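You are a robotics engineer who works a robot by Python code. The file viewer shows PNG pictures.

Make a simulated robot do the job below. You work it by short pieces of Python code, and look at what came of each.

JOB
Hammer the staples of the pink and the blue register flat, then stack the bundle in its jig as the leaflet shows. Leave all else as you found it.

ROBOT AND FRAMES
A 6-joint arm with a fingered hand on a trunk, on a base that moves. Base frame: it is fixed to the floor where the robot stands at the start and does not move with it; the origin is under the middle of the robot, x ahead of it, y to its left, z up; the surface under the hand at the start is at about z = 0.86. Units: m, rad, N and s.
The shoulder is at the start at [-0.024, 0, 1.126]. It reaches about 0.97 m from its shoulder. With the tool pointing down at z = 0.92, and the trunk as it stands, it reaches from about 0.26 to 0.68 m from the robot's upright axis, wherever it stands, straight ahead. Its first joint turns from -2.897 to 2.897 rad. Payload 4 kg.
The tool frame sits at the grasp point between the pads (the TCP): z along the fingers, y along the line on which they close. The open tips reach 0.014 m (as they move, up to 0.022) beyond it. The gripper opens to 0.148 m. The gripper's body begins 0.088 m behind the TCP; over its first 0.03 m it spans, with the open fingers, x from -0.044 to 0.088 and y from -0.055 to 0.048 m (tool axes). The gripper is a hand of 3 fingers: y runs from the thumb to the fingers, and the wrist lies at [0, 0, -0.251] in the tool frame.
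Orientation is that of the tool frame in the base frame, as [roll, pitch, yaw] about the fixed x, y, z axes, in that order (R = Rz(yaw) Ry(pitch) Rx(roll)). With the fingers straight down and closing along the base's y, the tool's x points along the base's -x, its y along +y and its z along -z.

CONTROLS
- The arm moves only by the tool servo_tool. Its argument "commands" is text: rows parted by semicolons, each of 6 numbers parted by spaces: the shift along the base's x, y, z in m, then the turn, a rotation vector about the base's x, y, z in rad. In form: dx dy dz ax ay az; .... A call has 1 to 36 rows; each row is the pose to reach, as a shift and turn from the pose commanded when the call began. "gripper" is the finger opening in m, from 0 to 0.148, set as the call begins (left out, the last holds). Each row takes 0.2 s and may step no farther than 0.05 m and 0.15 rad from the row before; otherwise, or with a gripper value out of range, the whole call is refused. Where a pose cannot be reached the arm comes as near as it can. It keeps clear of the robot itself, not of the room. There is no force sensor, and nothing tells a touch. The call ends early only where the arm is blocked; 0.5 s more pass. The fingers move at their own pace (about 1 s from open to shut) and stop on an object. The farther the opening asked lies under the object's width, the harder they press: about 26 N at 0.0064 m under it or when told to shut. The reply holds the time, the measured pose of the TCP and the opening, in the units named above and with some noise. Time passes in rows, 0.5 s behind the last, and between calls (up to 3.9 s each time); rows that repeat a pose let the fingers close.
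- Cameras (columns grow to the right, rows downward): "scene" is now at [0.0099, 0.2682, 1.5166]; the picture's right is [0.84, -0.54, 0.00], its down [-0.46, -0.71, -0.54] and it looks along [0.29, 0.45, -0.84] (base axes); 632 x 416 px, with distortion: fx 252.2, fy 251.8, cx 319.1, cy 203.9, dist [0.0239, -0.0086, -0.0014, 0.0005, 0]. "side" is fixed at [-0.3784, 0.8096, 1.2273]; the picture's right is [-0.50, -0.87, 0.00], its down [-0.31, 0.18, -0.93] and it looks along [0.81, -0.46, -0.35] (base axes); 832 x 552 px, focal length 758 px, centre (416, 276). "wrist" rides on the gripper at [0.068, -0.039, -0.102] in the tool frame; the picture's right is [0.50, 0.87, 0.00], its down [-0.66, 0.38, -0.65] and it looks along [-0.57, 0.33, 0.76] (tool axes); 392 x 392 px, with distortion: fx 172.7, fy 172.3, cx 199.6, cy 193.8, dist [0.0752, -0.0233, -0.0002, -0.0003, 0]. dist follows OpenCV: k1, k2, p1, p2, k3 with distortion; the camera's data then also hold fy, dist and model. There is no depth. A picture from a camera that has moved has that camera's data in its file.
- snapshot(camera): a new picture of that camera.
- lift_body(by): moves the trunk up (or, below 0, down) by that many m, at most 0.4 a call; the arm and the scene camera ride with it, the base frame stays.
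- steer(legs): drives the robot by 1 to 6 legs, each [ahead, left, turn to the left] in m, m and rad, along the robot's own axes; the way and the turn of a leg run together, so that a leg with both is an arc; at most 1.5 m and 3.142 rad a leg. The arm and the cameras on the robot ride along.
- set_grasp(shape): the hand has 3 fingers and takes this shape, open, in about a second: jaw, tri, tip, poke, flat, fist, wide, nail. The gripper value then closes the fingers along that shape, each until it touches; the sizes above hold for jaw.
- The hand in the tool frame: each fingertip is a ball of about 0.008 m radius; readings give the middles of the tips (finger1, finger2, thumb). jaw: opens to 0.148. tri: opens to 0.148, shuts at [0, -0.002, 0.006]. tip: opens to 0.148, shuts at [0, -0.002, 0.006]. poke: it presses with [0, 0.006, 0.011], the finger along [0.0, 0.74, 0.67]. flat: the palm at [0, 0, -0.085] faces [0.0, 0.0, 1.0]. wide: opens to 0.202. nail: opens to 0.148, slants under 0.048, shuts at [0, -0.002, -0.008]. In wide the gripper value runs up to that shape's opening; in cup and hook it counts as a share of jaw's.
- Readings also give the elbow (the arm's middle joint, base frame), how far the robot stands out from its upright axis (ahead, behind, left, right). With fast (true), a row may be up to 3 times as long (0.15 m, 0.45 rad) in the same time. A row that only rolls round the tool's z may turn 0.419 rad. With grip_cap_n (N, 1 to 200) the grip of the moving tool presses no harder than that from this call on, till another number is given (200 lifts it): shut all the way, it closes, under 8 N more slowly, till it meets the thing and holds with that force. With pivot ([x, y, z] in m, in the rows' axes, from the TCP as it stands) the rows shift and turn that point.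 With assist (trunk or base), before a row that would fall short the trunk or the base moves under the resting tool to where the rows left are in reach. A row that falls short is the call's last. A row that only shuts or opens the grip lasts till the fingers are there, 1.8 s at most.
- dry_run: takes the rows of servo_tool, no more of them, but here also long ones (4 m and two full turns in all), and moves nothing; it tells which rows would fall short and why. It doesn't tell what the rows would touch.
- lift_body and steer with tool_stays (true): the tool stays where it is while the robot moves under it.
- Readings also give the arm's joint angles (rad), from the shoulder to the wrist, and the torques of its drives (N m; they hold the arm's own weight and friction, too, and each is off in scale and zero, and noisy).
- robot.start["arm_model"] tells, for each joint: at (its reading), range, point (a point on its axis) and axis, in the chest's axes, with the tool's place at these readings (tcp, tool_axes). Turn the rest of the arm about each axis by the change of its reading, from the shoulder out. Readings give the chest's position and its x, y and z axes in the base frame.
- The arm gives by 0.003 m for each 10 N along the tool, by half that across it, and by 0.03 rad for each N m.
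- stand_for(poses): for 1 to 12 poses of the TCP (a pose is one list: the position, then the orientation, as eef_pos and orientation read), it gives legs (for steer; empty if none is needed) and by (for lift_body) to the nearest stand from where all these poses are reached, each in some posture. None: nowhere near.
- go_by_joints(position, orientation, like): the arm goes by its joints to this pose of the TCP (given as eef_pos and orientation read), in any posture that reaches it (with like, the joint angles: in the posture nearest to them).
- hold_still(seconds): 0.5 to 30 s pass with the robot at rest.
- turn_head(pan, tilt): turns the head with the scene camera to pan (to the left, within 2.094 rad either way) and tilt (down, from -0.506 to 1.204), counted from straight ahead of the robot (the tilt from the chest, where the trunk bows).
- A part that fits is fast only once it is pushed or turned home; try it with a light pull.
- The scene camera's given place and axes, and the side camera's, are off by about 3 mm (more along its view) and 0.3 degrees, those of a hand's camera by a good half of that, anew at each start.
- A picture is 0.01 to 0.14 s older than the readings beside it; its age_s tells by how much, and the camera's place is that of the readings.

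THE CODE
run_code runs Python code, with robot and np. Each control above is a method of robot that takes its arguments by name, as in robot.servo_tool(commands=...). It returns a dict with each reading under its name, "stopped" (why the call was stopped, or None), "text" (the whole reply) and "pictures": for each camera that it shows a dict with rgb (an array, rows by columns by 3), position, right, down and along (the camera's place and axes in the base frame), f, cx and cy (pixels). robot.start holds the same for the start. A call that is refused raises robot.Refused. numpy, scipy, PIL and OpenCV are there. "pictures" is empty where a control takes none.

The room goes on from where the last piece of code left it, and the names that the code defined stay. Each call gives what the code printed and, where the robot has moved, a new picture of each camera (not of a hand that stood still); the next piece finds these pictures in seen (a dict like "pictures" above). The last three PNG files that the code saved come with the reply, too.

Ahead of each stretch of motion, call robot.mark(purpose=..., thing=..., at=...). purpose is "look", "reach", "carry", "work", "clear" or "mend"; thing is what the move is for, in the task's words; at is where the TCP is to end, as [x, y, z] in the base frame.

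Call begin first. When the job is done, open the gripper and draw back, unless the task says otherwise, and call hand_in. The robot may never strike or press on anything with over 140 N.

Request:
begin()

```text
The code runs in /workdir/runs/start0.
time: 0.0
eef_pos: [0.3812, 0.1495, 1.1053]
orientation: [-3.141, 0.0, -3.141]
gripper_width: 0.1478
shape: jaw
fingertips: [[0.071, 0.0411, 0.0061], [-0.0709, 0.0407, 0.0061], [0.0001, -0.0817, 0.0057]]
joint angles: [-0.379, 0.07, 0.0, 1.869, -0.056, 1.08, -1.169]
joint torques: [-0.54, -11.37, -0.23, -7.76, -0.08, -0.01, -0.01]
elbow: [0.0839, 0.0249, 1.4849]
trunk travel left (down, up): [-0.275, 0.042]
robot x, y, heading: [-0.0006, -0.0011, -0.0]
stands out: [0.464, 0.278, 0.415, 0.26]
chest position: [-0.0527, -0.0005, 1.1296]
chest axes: [[0.9912, 0.0, -0.1321], [0.0, 1.0, 0.0], [0.1321, 0.0, 0.9912]]
head pan, tilt: [0.998, 1.005]
at 0 s; pictures: scene, wrist, side
```

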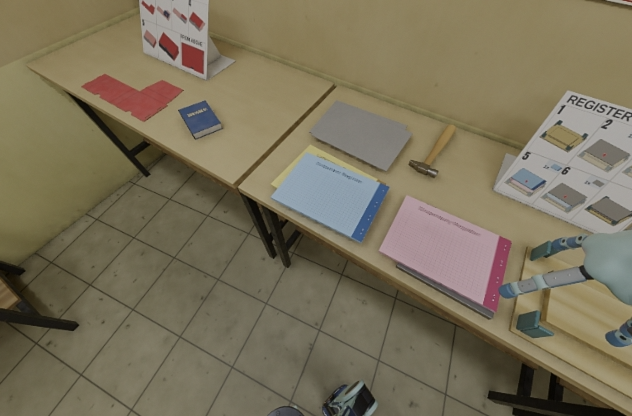

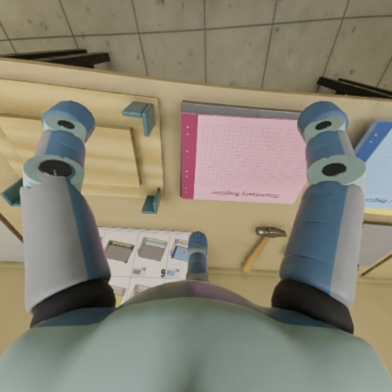

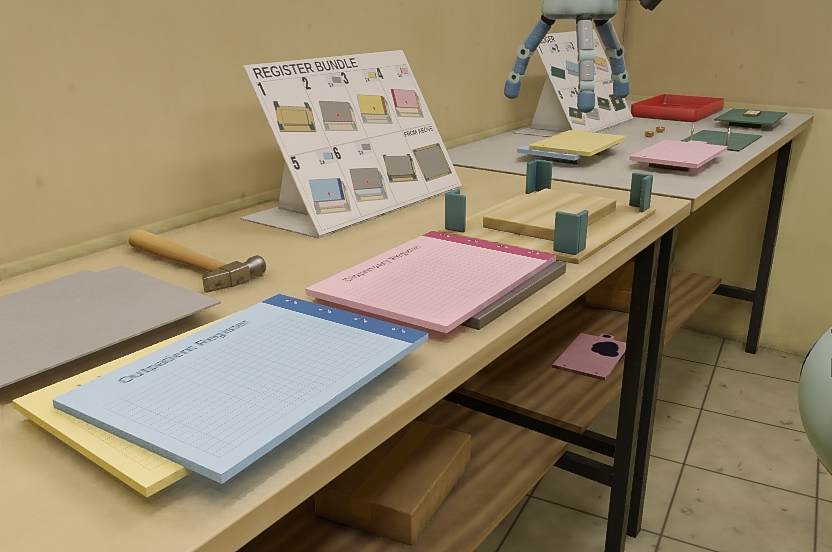

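```python
import numpy as np, cv2
from PIL import Image
print(robot.start.keys())
for k,v in robot.start.items():
    if k not in('pictures','text'): print(k, v)
P=robot.start['pictures']
for k,v in P.items():
    print(k,{a:(b if a!='rgb' else b.shape) for a,b in v.items()})
def crop(rgb,x0,y0,x1,y1,s,name):
    im=Image.fromarray(rgb[y0:y1,x0:x1]).resize(((x1-x0)*s,(y1-y0)*s),Image.BICUBIC); im.save(name)
crop(P['side']['rgb'],230,40,480,245,5,'a.png')
crop(P['scene']['rgb'],250,70,632,380,3,'b.png')
crop(P['side']['rgb'],0,200,620,510,2,'c.png')
```

```text
dict_keys(['stopped', 'text', 'time', 'eef_pos', 'orientation', 'gripper_width', 'shape', 'fingertips', 'joint angles', 'joint torques', 'elbow', 'trunk travel left (down, up)', 'robot x, y, heading', 'stands out', 'chest position', 'chest axes', 'head pan, tilt', 'pictures', 'arm_model'])
stopped None
time 0.0
eef_pos [0.3812, 0.1495, 1.1053]
orientation [-3.141, 0.0, -3.141]
gripper_width 0.1478
shape jaw
fingertips [[0.071, 0.0411, 0.0061], [-0.0709, 0.0407, 0.0061], [0.0001, -0.0817, 0.0057]]
joint angles [-0.379, 0.07, 0.0, 1.869, -0.056, 1.08, -1.169]
joint torques [-0.54, -11.37, -0.23, -7.76, -0.08, -0.01, -0.01]
elbow [0.0839, 0.0249, 1.4849]
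trunk travel left (down, up) [-0.275, 0.042]
robot x, y, heading [-0.0006, -0.0011, -0.0]
stands out [0.464, 0.278, 0.415, 0.26]
chest position [-0.0527, -0.0005, 1.1296]
chest axes [[0.9912, 0.0, -0.1321], [0.0, 1.0, 0.0], [0.1321, 0.0, 0.9912]]
head pan, tilt [0.998, 1.005]
arm_model {'at': [-0.37926, 0.06946, 0.0, 1.86837, -0.0555, 1.08123, -1.1685], 'range': [[-2.86234, 2.86234], [-1.46608, 2.05949], [0.0, 0.0], [0.03491, 2.56563], [-2.86234, 2.86234], [-2.00713, 2.00713], [-3.00197, 3.00197]], 'point': [[0.03, 0.0, -0.1675], [0.03, 0.0, 0.0], [0.0372, 0.0029, 0.112], [0.0894, 0.0237, 0.3709], [0.1979, 0.0669, 0.3667], [0.4017, 0.1481, 0.2823], [0.411, 0.1481, 0.2129]], 'axis': [[0.0, 0.0, -1.0], [-0.3702, 0.929, 0.0], [0.0, 0.0, 0.0], [-0.3702, 0.929, 0.0], [0.8671, 0.3455, -0.3589], [-0.3881, 0.9202, -0.0518], [0.1321, 0.0, -0.9912]], 'slides': [False, False, False, False, False, False, False], 'tcp': [0.4348, 0.1481, 0.0338], 'tool_axes': [[-0.9912, 0.0, -0.1321], [0.0, 1.0, 0.0], [0.1321, 0.0, -0.9912]]}
scene {'position': array([0.0099, 0.2682, 1.5166]), 'right': array([ 0.8404, -0.542 ,  0.    ]), 'down': array([-0.4575, -0.7093, -0.5363]), 'along': array([ 0.2907,  0.4507, -0.844 ]), 'f': 252.2, 'cx': 319.1, 'cy': 203.9, 'fy': 251.8, 'dist': array([ 0.0239, -0.0086, -0.0014,  0.0005,  0.    ]), 'model': 'radial', 'age_s': 0.023, 'rgb': (416, 632, 3)}
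wrist {'position': array([0.3139, 0.1081, 1.2084]), 'right': array([-0.4996,  0.8662,  0.0014]), 'down': array([0.6563, 0.3775, 0.6533]), 'along': array([ 0.5654,  0.3274, -0.7571]), 'f': 172.7, 'cx': 199.6, 'cy': 193.8, 'fy': 172.3, 'dist': array([ 0.0752, -0.0233, -0.0002, -0.0003,  0.    ]), 'model': 'radial', 'age_s': 0.042, 'rgb': (392, 392, 3)}
side {'position': array([-0.3784,  0.8096,  1.2273]), 'right': array([-0.4964, -0.8681,  0.    ]), 'down': array([-0.3082,  0.1762, -0.9349]), 'along': array([ 0.8115, -0.4641, -0.355 ]), 'f': 758.3, 'cx': 416.0, 'cy': 276.0, 'age_s': 0.07, 'rgb': (552, 832, 3)}
at 0 s; pictures: a.png, b.png, c.png
```

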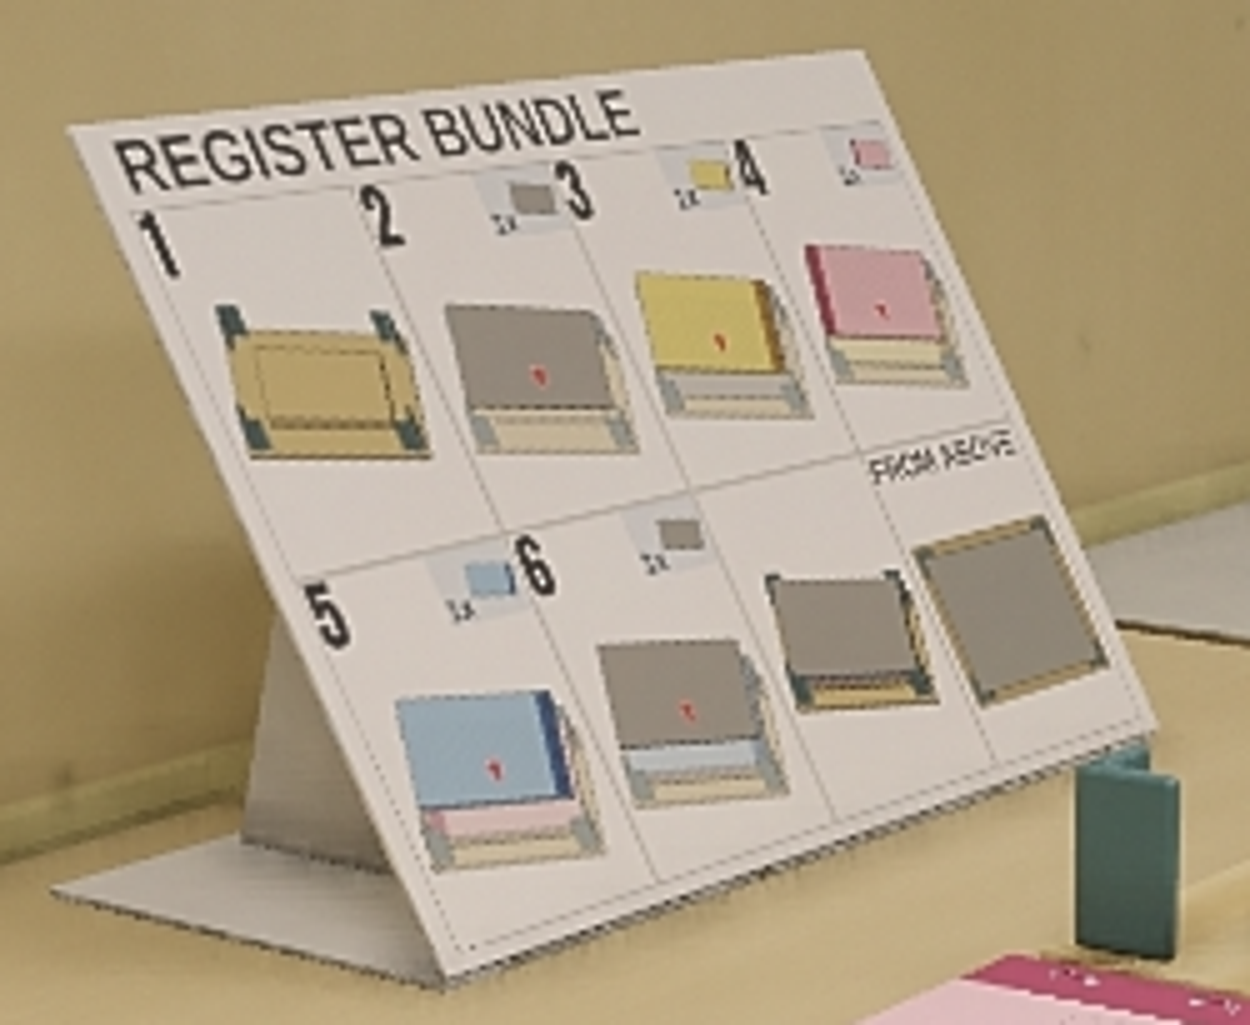

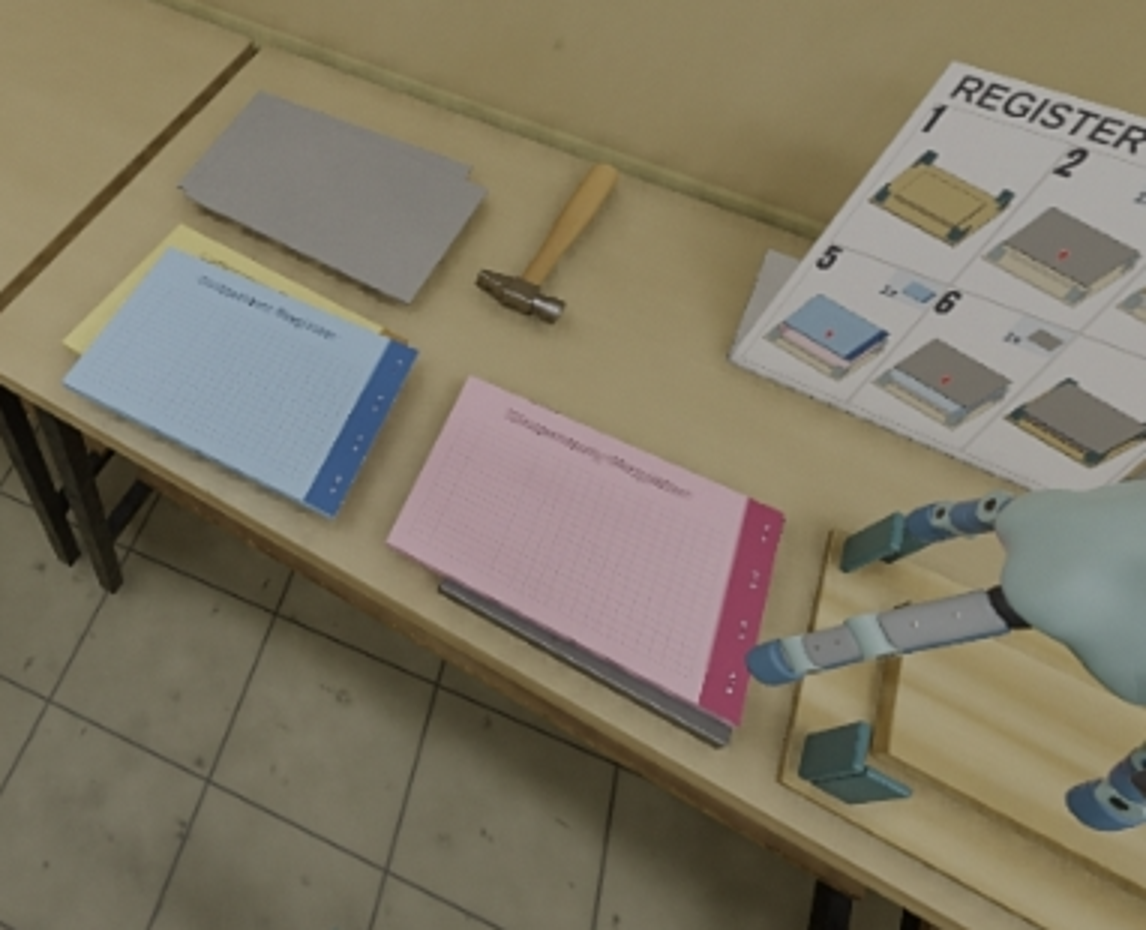

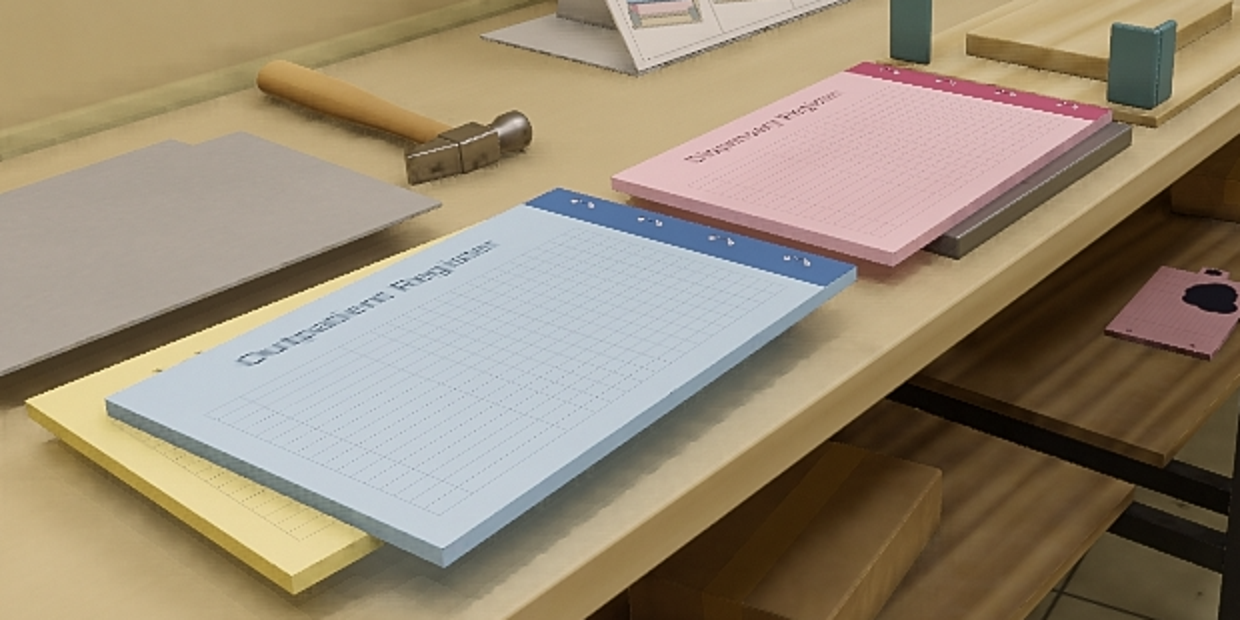

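```python
from scipy.spatial.transform import Rotation as Rot
from scipy.optimize import least_squares
def camK(c):
    K=np.array([[c['f'],0,c['cx']],[0,c.get('fy',c['f']),c['cy']],[0,0,1.]])
    d=np.array(c.get('dist',np.zeros(5)),float)
    R=np.array([c['right'],c['down'],c['along']],float)
    return K,d,R,np.array(c['position'],float)
def ray(c,u,v):
    K,d,R,p=camK(c)
    n=cv2.undistortPointsIter(np.array([[[u,v]]],float),K,d,None,None,(3,100,1e-9))[0,0]
    r=R.T@np.array([n[0],n[1],1]); return p,r/np.linalg.norm(r)
def proj(c,X):
    K,d,R,p=camK(c)
    X=np.atleast_2d(np.array(X,float))
    Y=(X-p)@R.T
    return cv2.projectPoints(Y,np.zeros(3),np.zeros(3),K,d)[0][:,0,:]
def onz(c,u,v,z):
    p,r=ray(c,u,v); return p+r*(z-p[2])/r[2]
def tri(*obs):
    A=np.zeros((3,3));b=np.zeros(3)
    for c,u,v in obs:
        p,r=ray(c,u,v);M=np.eye(3)-np.outer(r,r);A+=M;b+=M@p
    X=np.linalg.solve(A,b)
    return X.round(4),[ (proj(c,X)[0]-[u,v]).round(1).tolist() for c,u,v in obs]
from PIL import ImageDraw
def zoom(c,x0,y0,x1,y1,s,name,pts=None,step=10,rgb=None):
    rgb=c['rgb'] if rgb is None else rgb
    im=Image.fromarray(rgb[y0:y1,x0:x1]).resize(((x1-x0)*s,(y1-y0)*s),Image.BICUBIC)
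    d=ImageDraw.Draw(im)
    for x in range((x0//step+1)*step,x1,step):
        X=(x-x0+.5)*s; d.line([X,0,X,6],fill=(255,255,255)); d.text((X-8,7),str(x),fill=(255,255,0))
    for y in range((y0//step+1)*step,y1,step):
        Y=(y-y0+.5)*s; d.line([0,Y,6,Y],fill=(255,255,255)); d.text((8,Y-5),str(y),fill=(255,255,0))
    if pts is not None:
        for u,v in proj(c,pts):
            X=(u-x0+.5)*s;Y=(v-y0+.5)*s
            d.line([X-4,Y,X+4,Y],fill=(255,0,0));d.line([X,Y-4,X,Y+4],fill=(255,0,0))
    im.save(name)
# average several snapshots to cut the grain
def avg(cam,n=6):
    L=[robot.snapshot(camera=cam)['pictures'][cam] for _ in range(n)]
    c=dict(L[-1]); c['rgb']=np.mean([l['rgb'] for l in L],0).round().astype(np.uint8)
    for k in('position','right','down','along'): c[k]=np.mean([l[k] for l in L],0)
    return c
S0=avg('side');C0=avg('scene');W0=avg('wrist')
zoom(S0,400,140,680,290,5,'a.png')
zoom(S0,240,270,450,370,6,'b.png')
zoom(W0,0,70,392,290,4,'c.png',step=20)
```

```text
at 0 s; pictures: a.png, b.png, c.png
```

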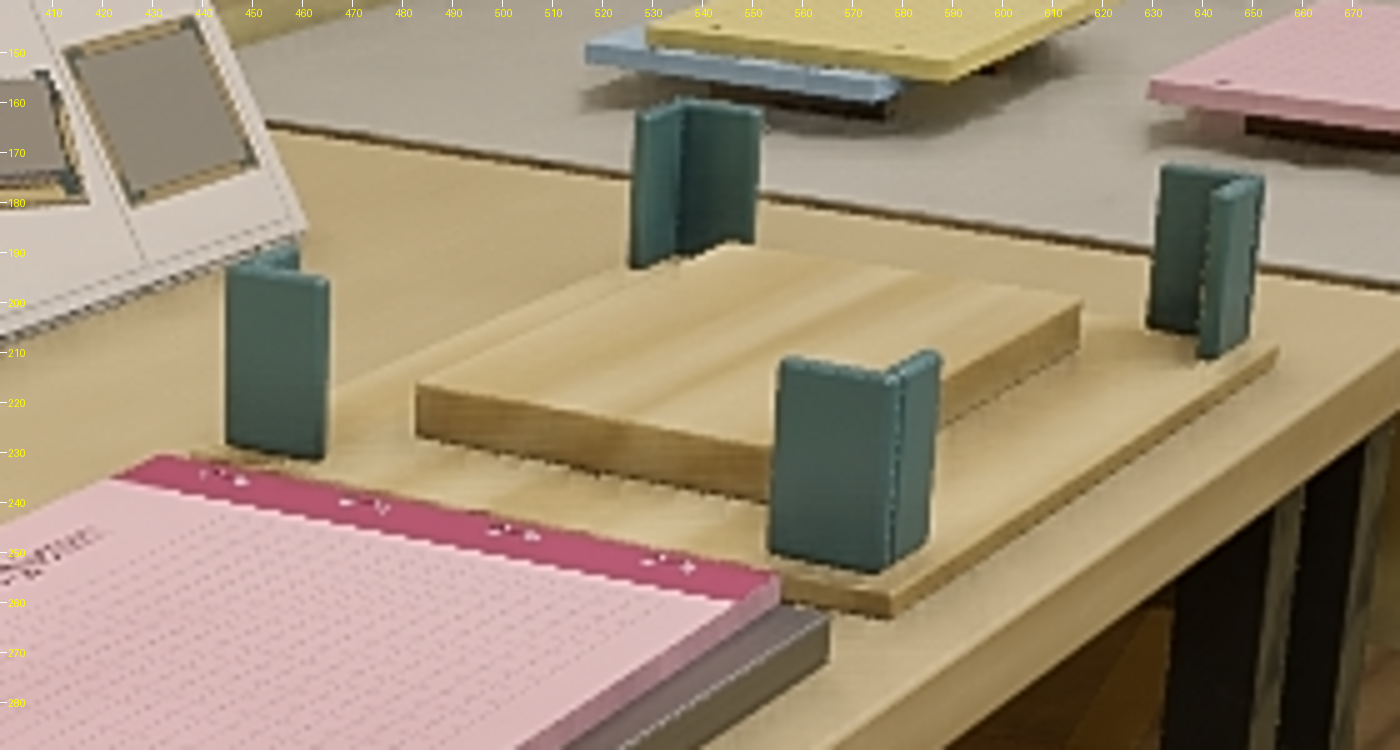

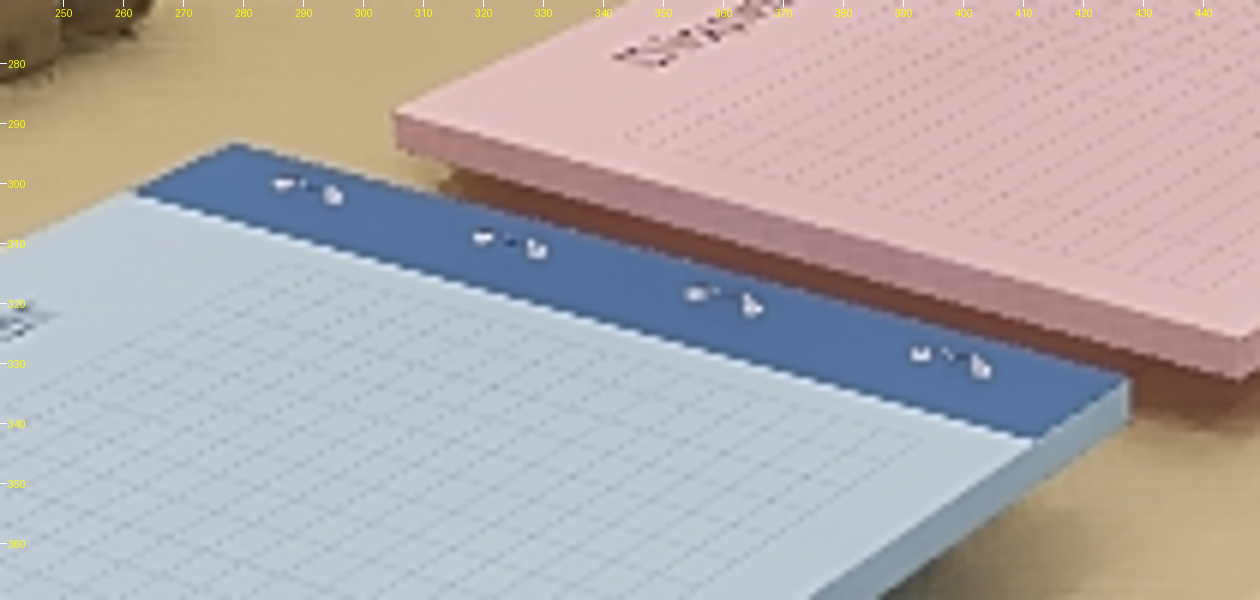

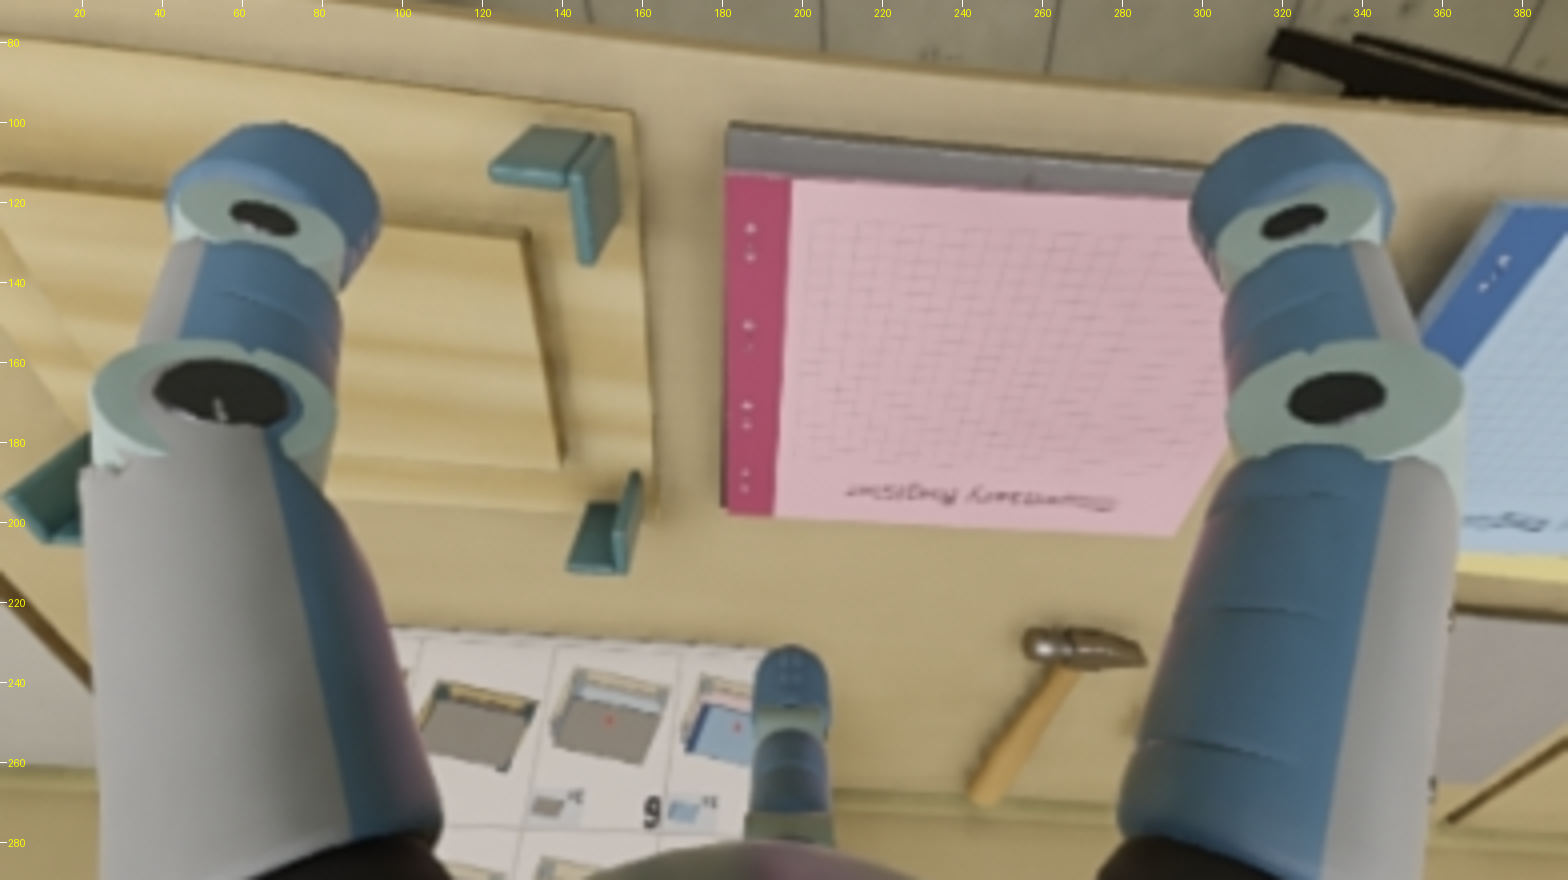

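```python
zoom(C0,365,180,560,350,7,'a.png')
zoom(C0,255,85,470,255,6,'b.png')
zoom(S0,0,210,300,510,4,'c.png',step=20)
```

```text
at 0 s; pictures: a.png, b.png, c.png
```

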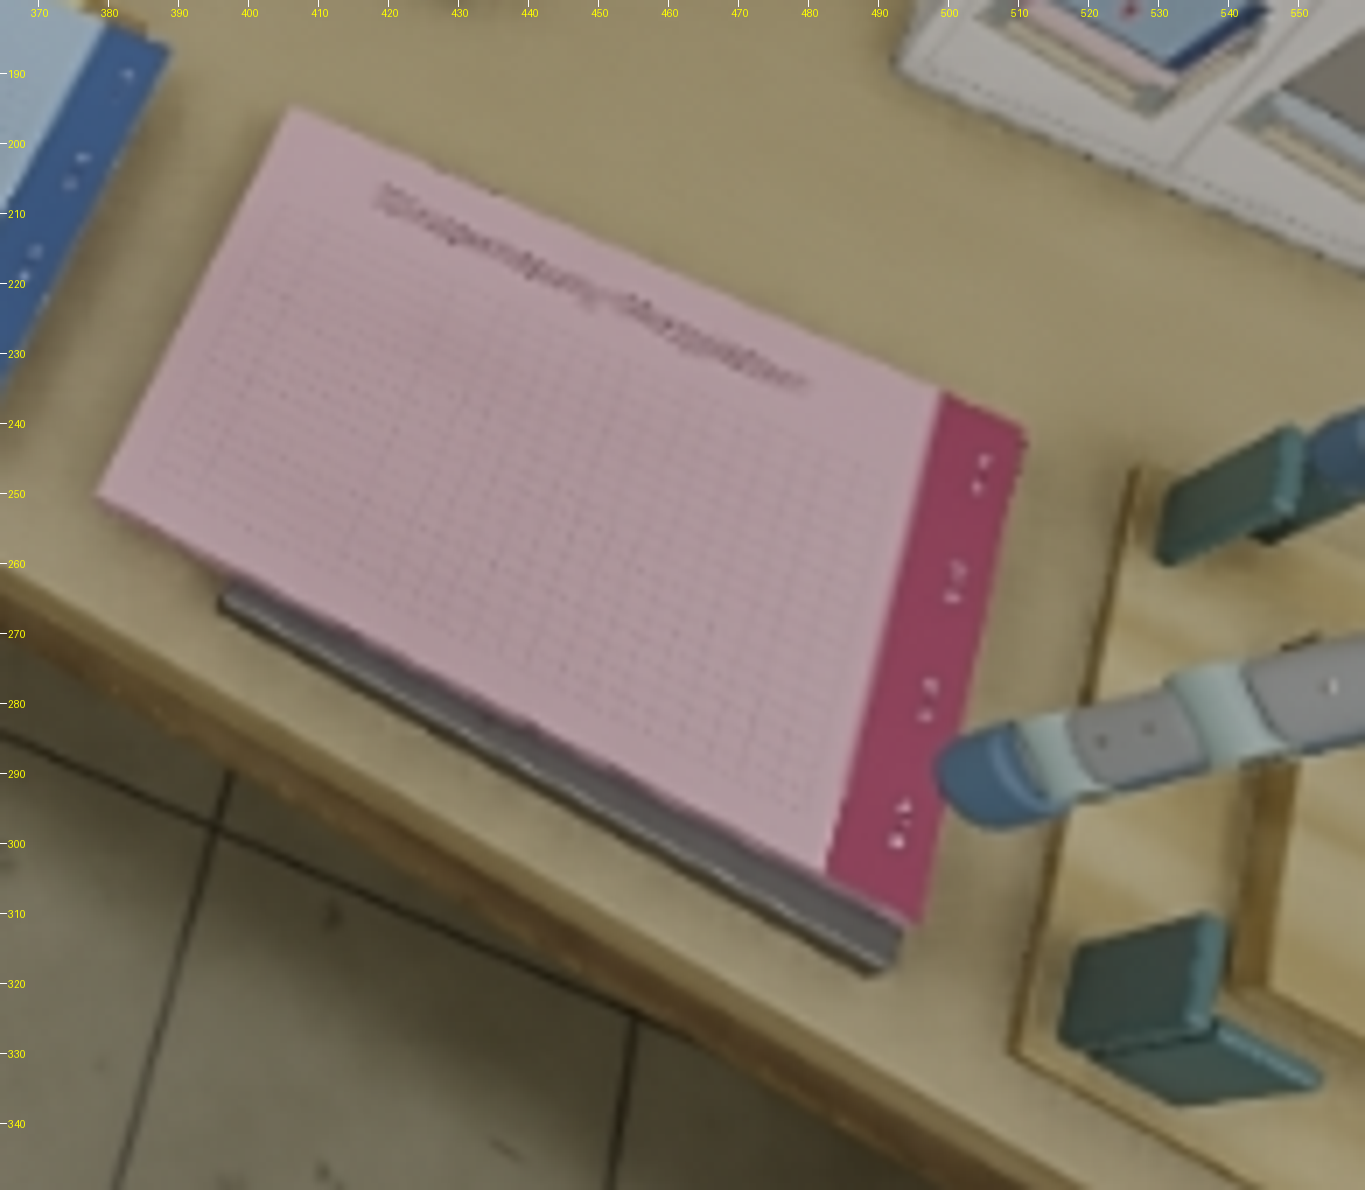

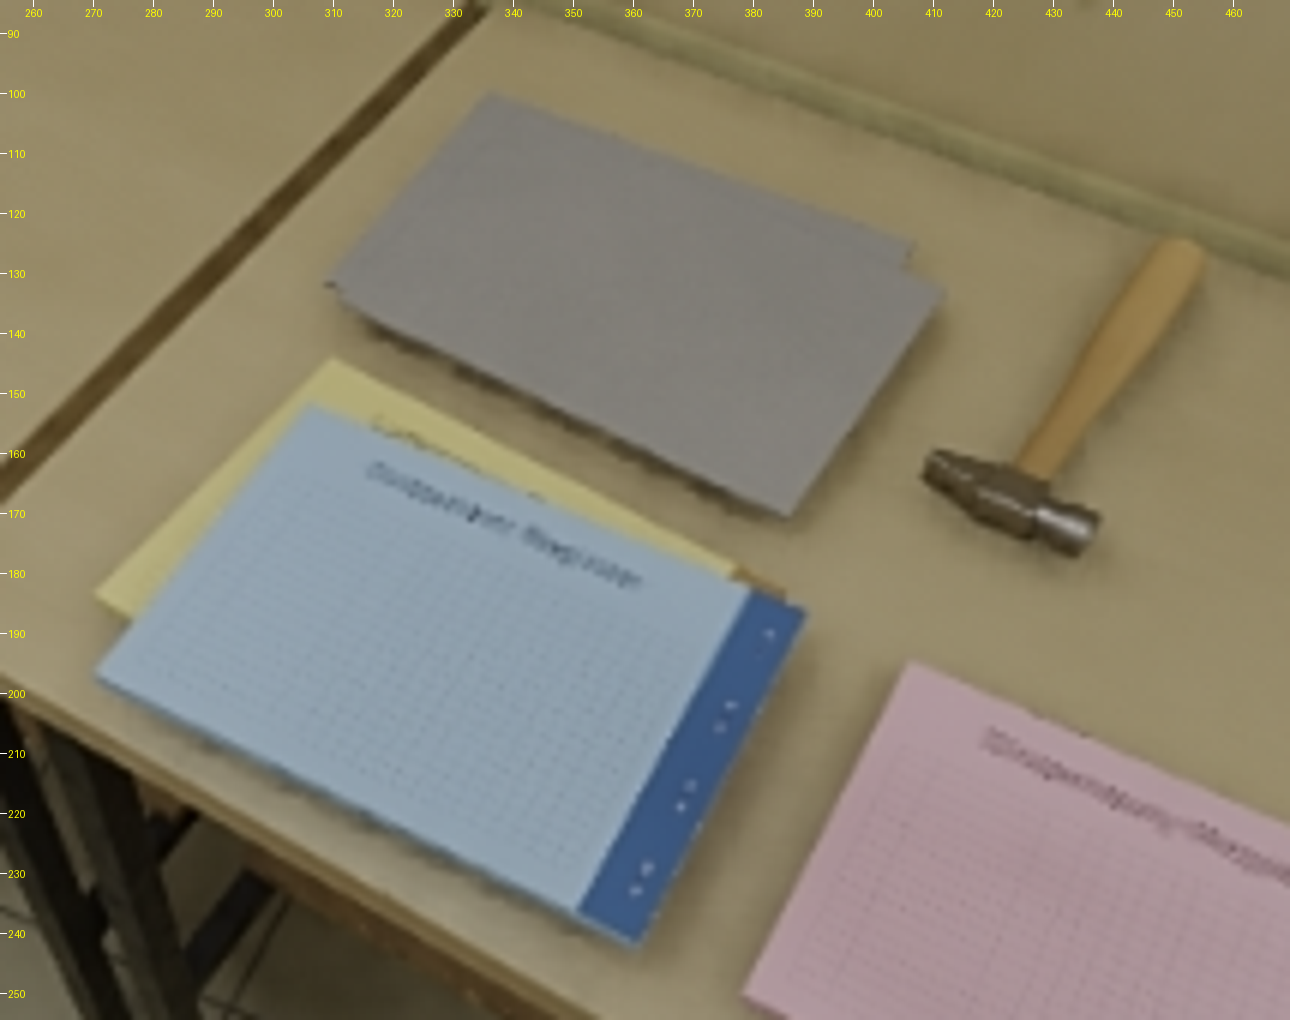

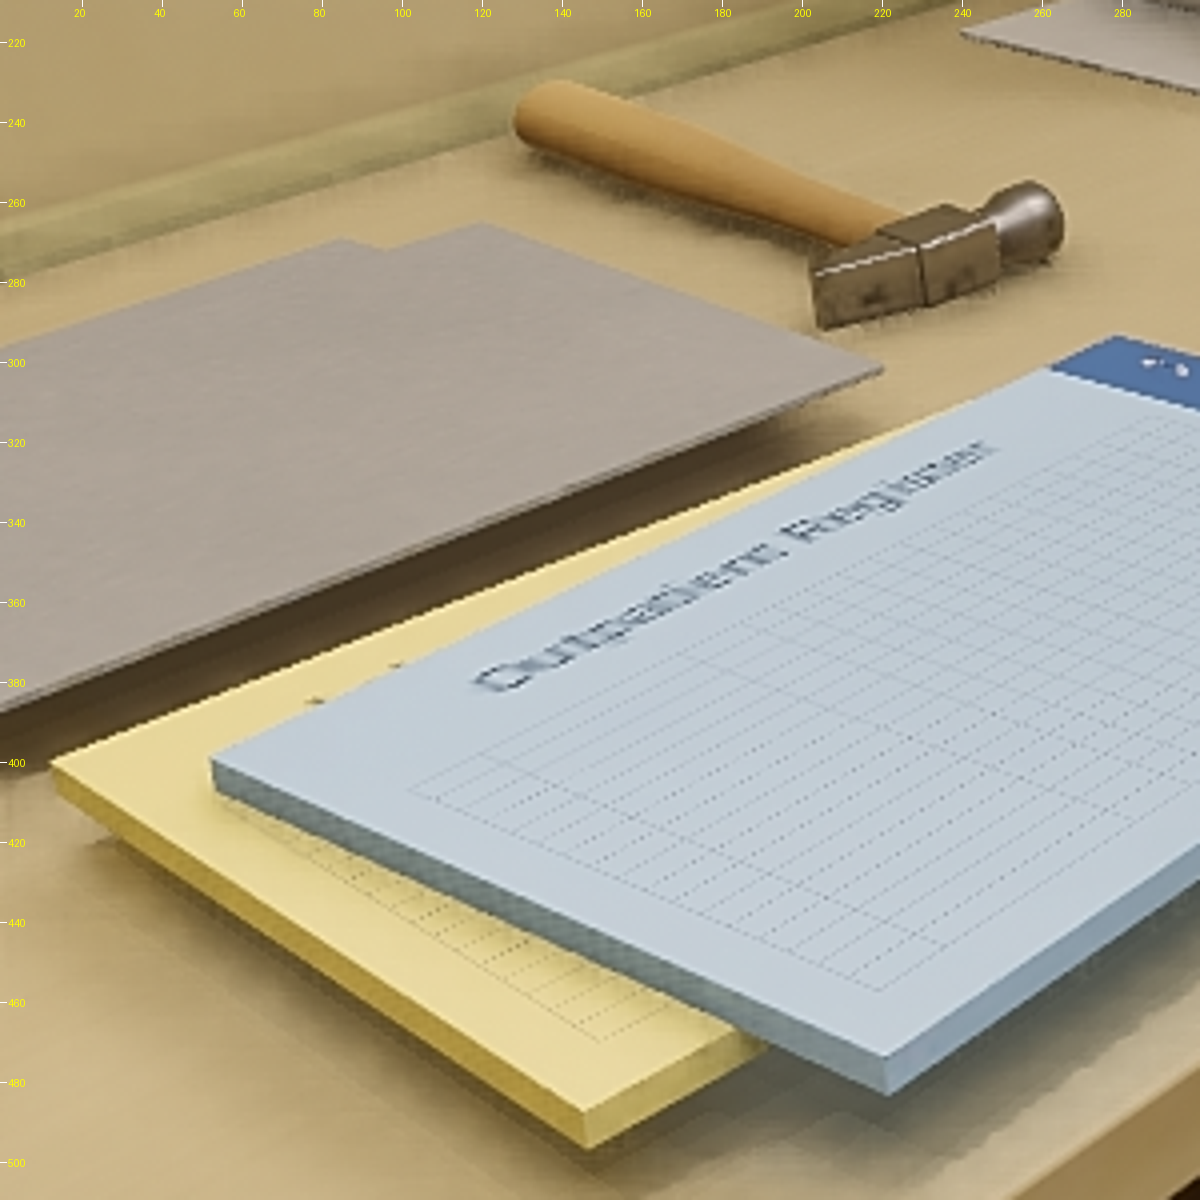

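```python
def Z(c,x0,y0,s): return lambda X,Y:(c,X/s+x0,Y/s+y0)
sa=Z(S0,400,140,5); sb=Z(S0,240,270,6); wc=Z(W0,0,70,4)
ca=Z(C0,365,180,7); cb=Z(C0,255,85,6); sc=Z(S0,0,210,4)
T={}
T['pink far right']=tri(sa(160,455),ca(1028,430),wc(727,513))
T['pink near right']=tri(sa(779,574),ca(920,922),wc(726,174))
T['pink far left']=tri(sb(394,112),ca(292,104),wc(1174,537))
T['pink near left']=tri(sb(1240,337),ca(96,494))
T['blue far right']=tri(sb(236,142),cb(808,610))
T['blue near right']=tri(sb(1130,378),cb(638,944))
T['blue far left']=tri(sc(211,758),cb(308,402))
T['blue near left']=tri(sc(887,1056),cb(94,676))
T['yel far left']=tri(sc(50,762),cb(332,357))
T['yel near left']=tri(sc(586,1109),cb(94,594))
T['grey near right']=tri(sc(884,368),cb(790,517))
T['grey A far right']=tri(sc(482,221),cb(946,290))
T['grey B far right']=tri(sc(345,238),cb(916,243))
T['plate near right top']=tri(sa(829,612),ca(893,962),wc(729,125))
T['hammer end']=tri(sc(530,115),cb(1185,250),wc(985,797))
T['hammer face']=tri(sc(1045,215),cb(1088,535),wc(1028,643))
T['hammer peen']=tri(sc(815,295),cb(930,465),wc(1143,657))
T['jig base near left']=tri(sa(889,596),ca(1020,1053),wc(632,113))
T['jig base far left']=tri(sa(190,452),ca(1140,467),wc(655,512))
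T['jig plat near left']=tri(ca(1268,988),wc(526,232))
T['jig plat far left']=tri(sa(415,385),wc(558,467))
for k,v in T.items(): print(k,v)
```

```text
pink far right (array([0.605 , 0.2215, 0.8703]), [[-1.8, -1.2], [-0.5, 1.5], [-0.2, 0.4]])
pink near right (array([0.4152, 0.1292, 0.8716]), [[-2.5, -1.1], [-0.2, 2.0], [0.0, 0.5]])
pink far left (array([0.4726, 0.4892, 0.872 ]), [[-3.0, -2.1], [-0.1, 1.6], [0.0, 0.1]])
pink near left (array([0.2825, 0.3959, 0.873 ]), [[-3.1, -1.6], [-0.2, 1.5]])
blue far right (array([0.4402, 0.5355, 0.8861]), [[-3.2, -2.4], [-0.1, 1.5]])
blue near right (array([0.2533, 0.4369, 0.8858]), [[-3.0, -1.6], [-0.2, 1.4]])
blue far left (array([0.301 , 0.799 , 0.8862]), [[-4.1, -3.0], [0.1, 1.3]])
blue near left (array([0.1148, 0.6995, 0.8858]), [[-3.4, -2.2], [-0.1, 1.0]])
yel far left (array([0.3363, 0.8307, 0.8764]), [[-3.8, -2.8], [0.1, 1.2]])
yel near left (array([0.1397, 0.7511, 0.8773]), [[-4.1, -2.7], [-0.0, 1.2]])
grey near right (array([0.4841, 0.595 , 0.8716]), [[-3.1, -2.3], [-0.1, 1.4]])
grey A far right (array([0.6788, 0.6782, 0.8733]), [[-2.7, -2.3], [-0.0, 1.3]])
grey B far right (array([0.696 , 0.7209, 0.8698]), [[-3.0, -2.6], [-0.0, 1.5]])
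plate near right top (array([0.3999, 0.1233, 0.864 ]), [[-2.6, -1.3], [-0.3, 2.9], [0.3, 1.6]])
hammer end (array([0.8392, 0.6335, 0.8603]), [[-1.8, -2.7], [-1.1, 1.3], [-0.6, 0.1]])
hammer face (array([0.6184, 0.4994, 0.8615]), [[-3.2, -1.7], [0.2, 2.0], [0.4, 0.5]])
hammer peen (array([0.5852, 0.5888, 0.8599]), [[-2.0, -2.1], [-0.3, 0.9], [-0.3, -0.1]])
jig base near left (array([0.4187, 0.0828, 0.8554]), [[-2.0, -0.9], [-0.3, 1.8], [0.0, 0.6]])
jig base far left (array([0.644 , 0.1855, 0.8537]), [[-1.3, -0.3], [0.2, 1.7], [0.4, 0.9]])
jig plat near left (array([0.4731, 0.065 , 0.9014]), [[0.4, 1.6], [1.1, 1.8]])
jig plat far left (array([0.617 , 0.1133, 0.8731]), [[-0.4, -0.3], [-0.1, -0.4]])
at 0 s; pictures: none, as the robot has not moved
```

```python
zoom(S0,490,0,680,130,7,'a.png')
zoom(C0,480,200,632,380,7,'b.png')
zoom(S0,400,180,832,552,3,'c.png',step=20)
```

```text
at 0 s; pictures: a.png, b.png, c.png
```

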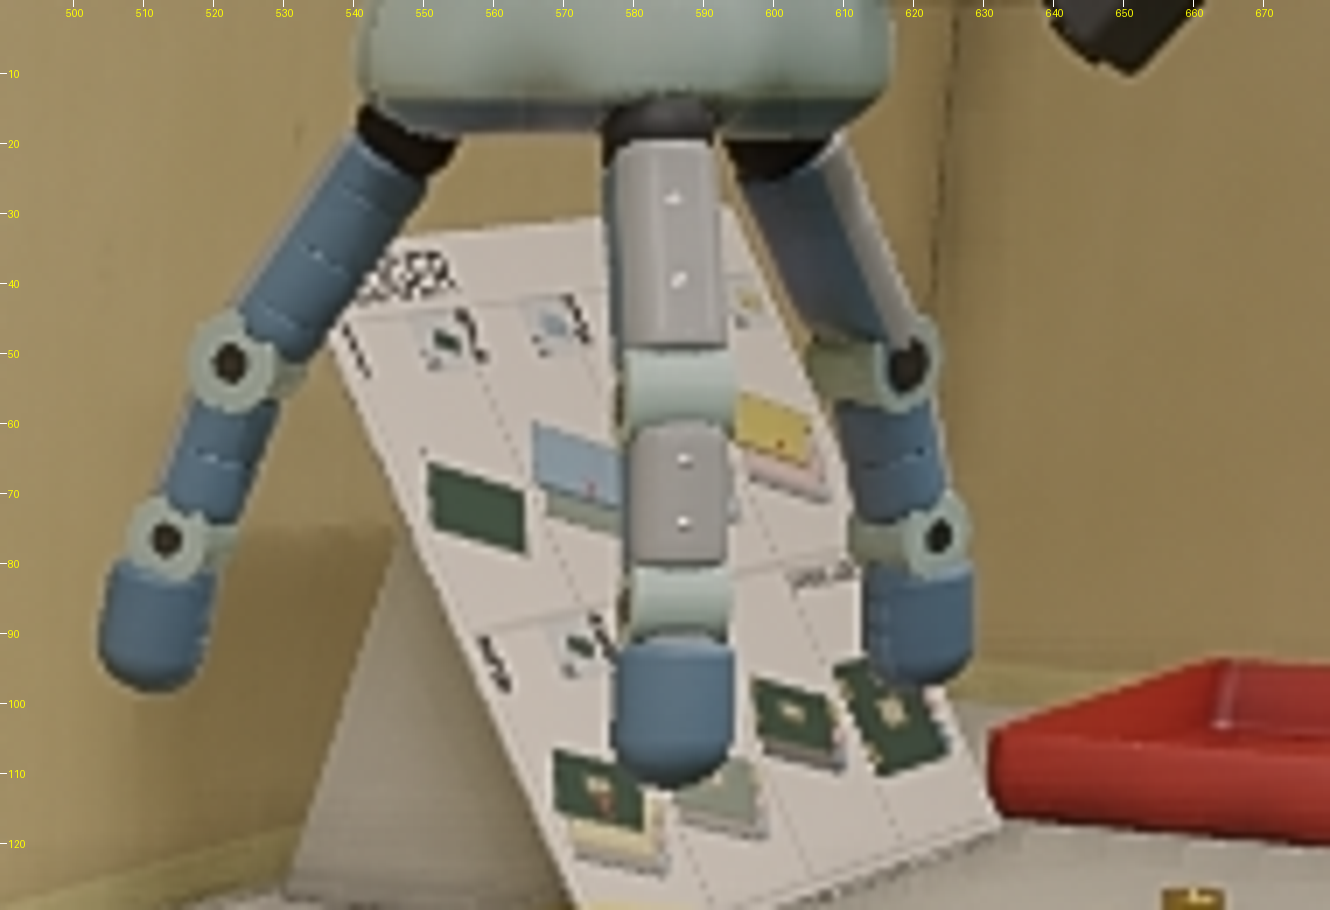

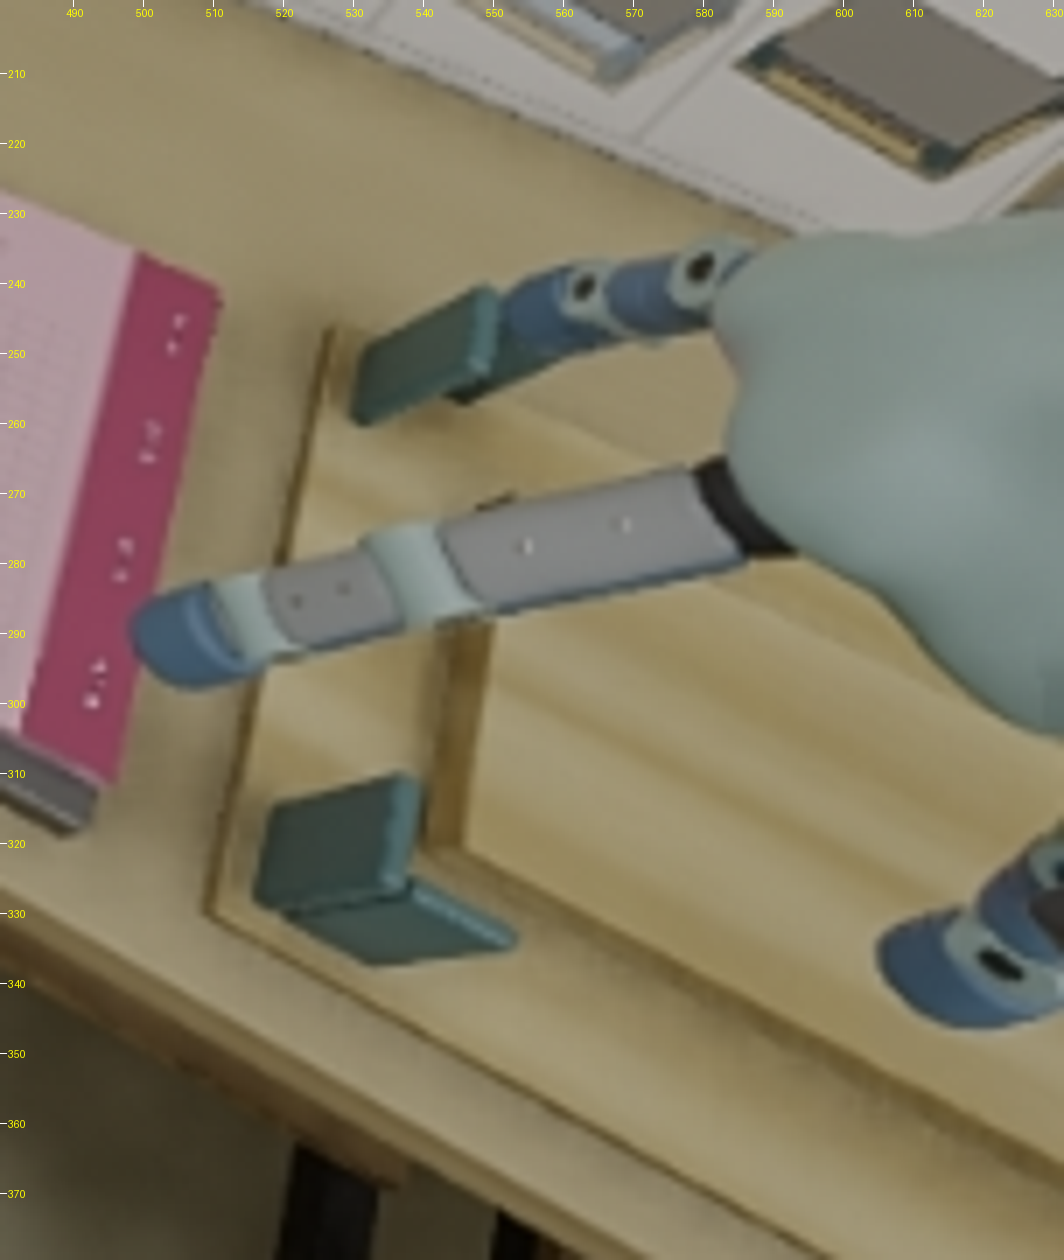

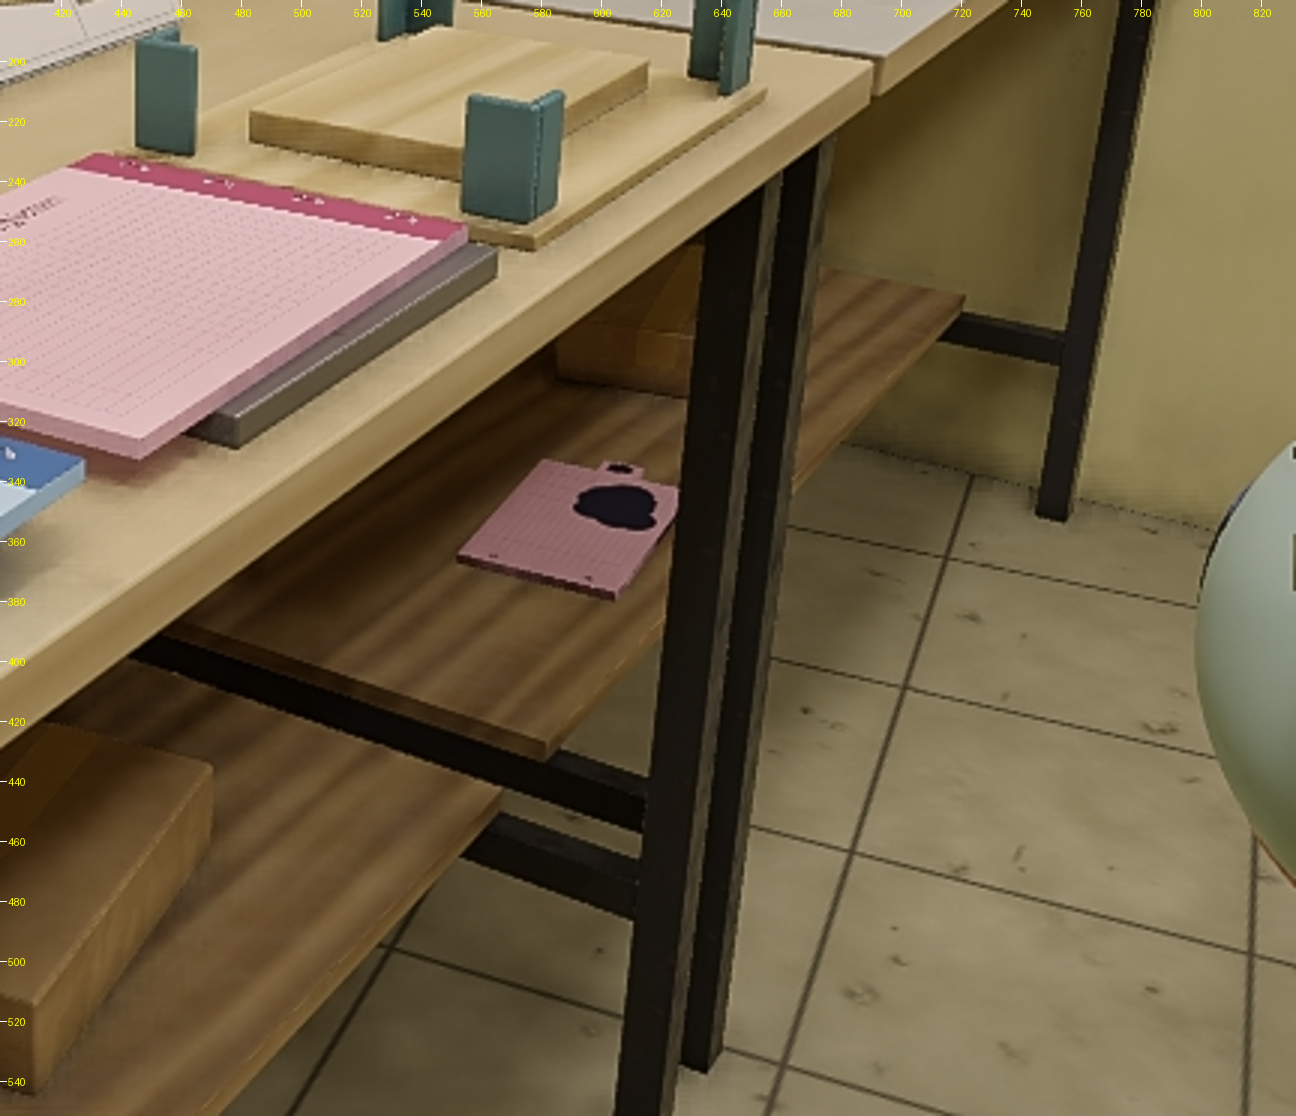

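```python
sh=Z(S0,490,0,7); ch=Z(C0,480,200,7); se=Z(S0,400,180,3)
st=robot.start
Rt=Rot.from_euler('xyz',st['orientation']).as_matrix()
tips=np.array(st['eef_pos'])+np.array(st['fingertips'])@Rt.T
print(tips); print(proj(S0,tips), proj(C0,tips), proj(W0,tips))
print([sh(152,640)[1:],sh(672,728)[1:],sh(918,632)[1:]])
print([ch(182,640)[1:],ch(935,968)[1:]])
zt=0.849
for o in [se(871,62),se(0,678),se(400,384)]: print('edge side',onz(*o,zt))
for o in [ca(0,568),ca(1090,1187),cb(0,668)]: print('edge scene',onz(*o,zt))
for o in [wc(380,0),wc(1000,68),wc(1560,120)]: print('edge wrist',onz(*o,zt))
```

```text
[[0.31017566 0.19055429 1.09917564]
 [0.45207587 0.19023839 1.09917588]
 [0.38114842 0.06779659 1.09964842]]
[[582.35046401 104.60863004]
 [510.45760791  91.25581935]
 [617.20585912  90.97277716]] [[504.85534304 292.79896256]
 [556.88503433 247.65911092]
 [610.96297685 338.97767722]] [[321.3496824  122.87876113]
 [201.41137267 240.2404667 ]
 [ 84.98138144 123.63669356]]
[(511.7142857142857, 91.42857142857143), (586.0, 104.0), (621.1428571428571, 90.28571428571429)]
[(506.0, 291.42857142857144), (613.5714285714286, 338.2857142857143)]
edge side [ 0.57778103 -0.33871288  0.849     ]
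edge side [0.18627772 0.50449634 0.849     ]
edge side [0.31373273 0.24281304 0.849     ]
edge scene [0.24456425 0.40032251 0.849     ]
edge scene [0.41093433 0.04664255 0.849     ]
edge scene [0.08331606 0.75966178 0.849     ]
edge wrist [ 0.43420459 -0.0209218   0.849     ]
edge wrist [0.32273352 0.21615099 0.849     ]
edge wrist [0.21760739 0.44917554 0.849     ]
at 0 s; pictures: none, as the robot has not moved
```

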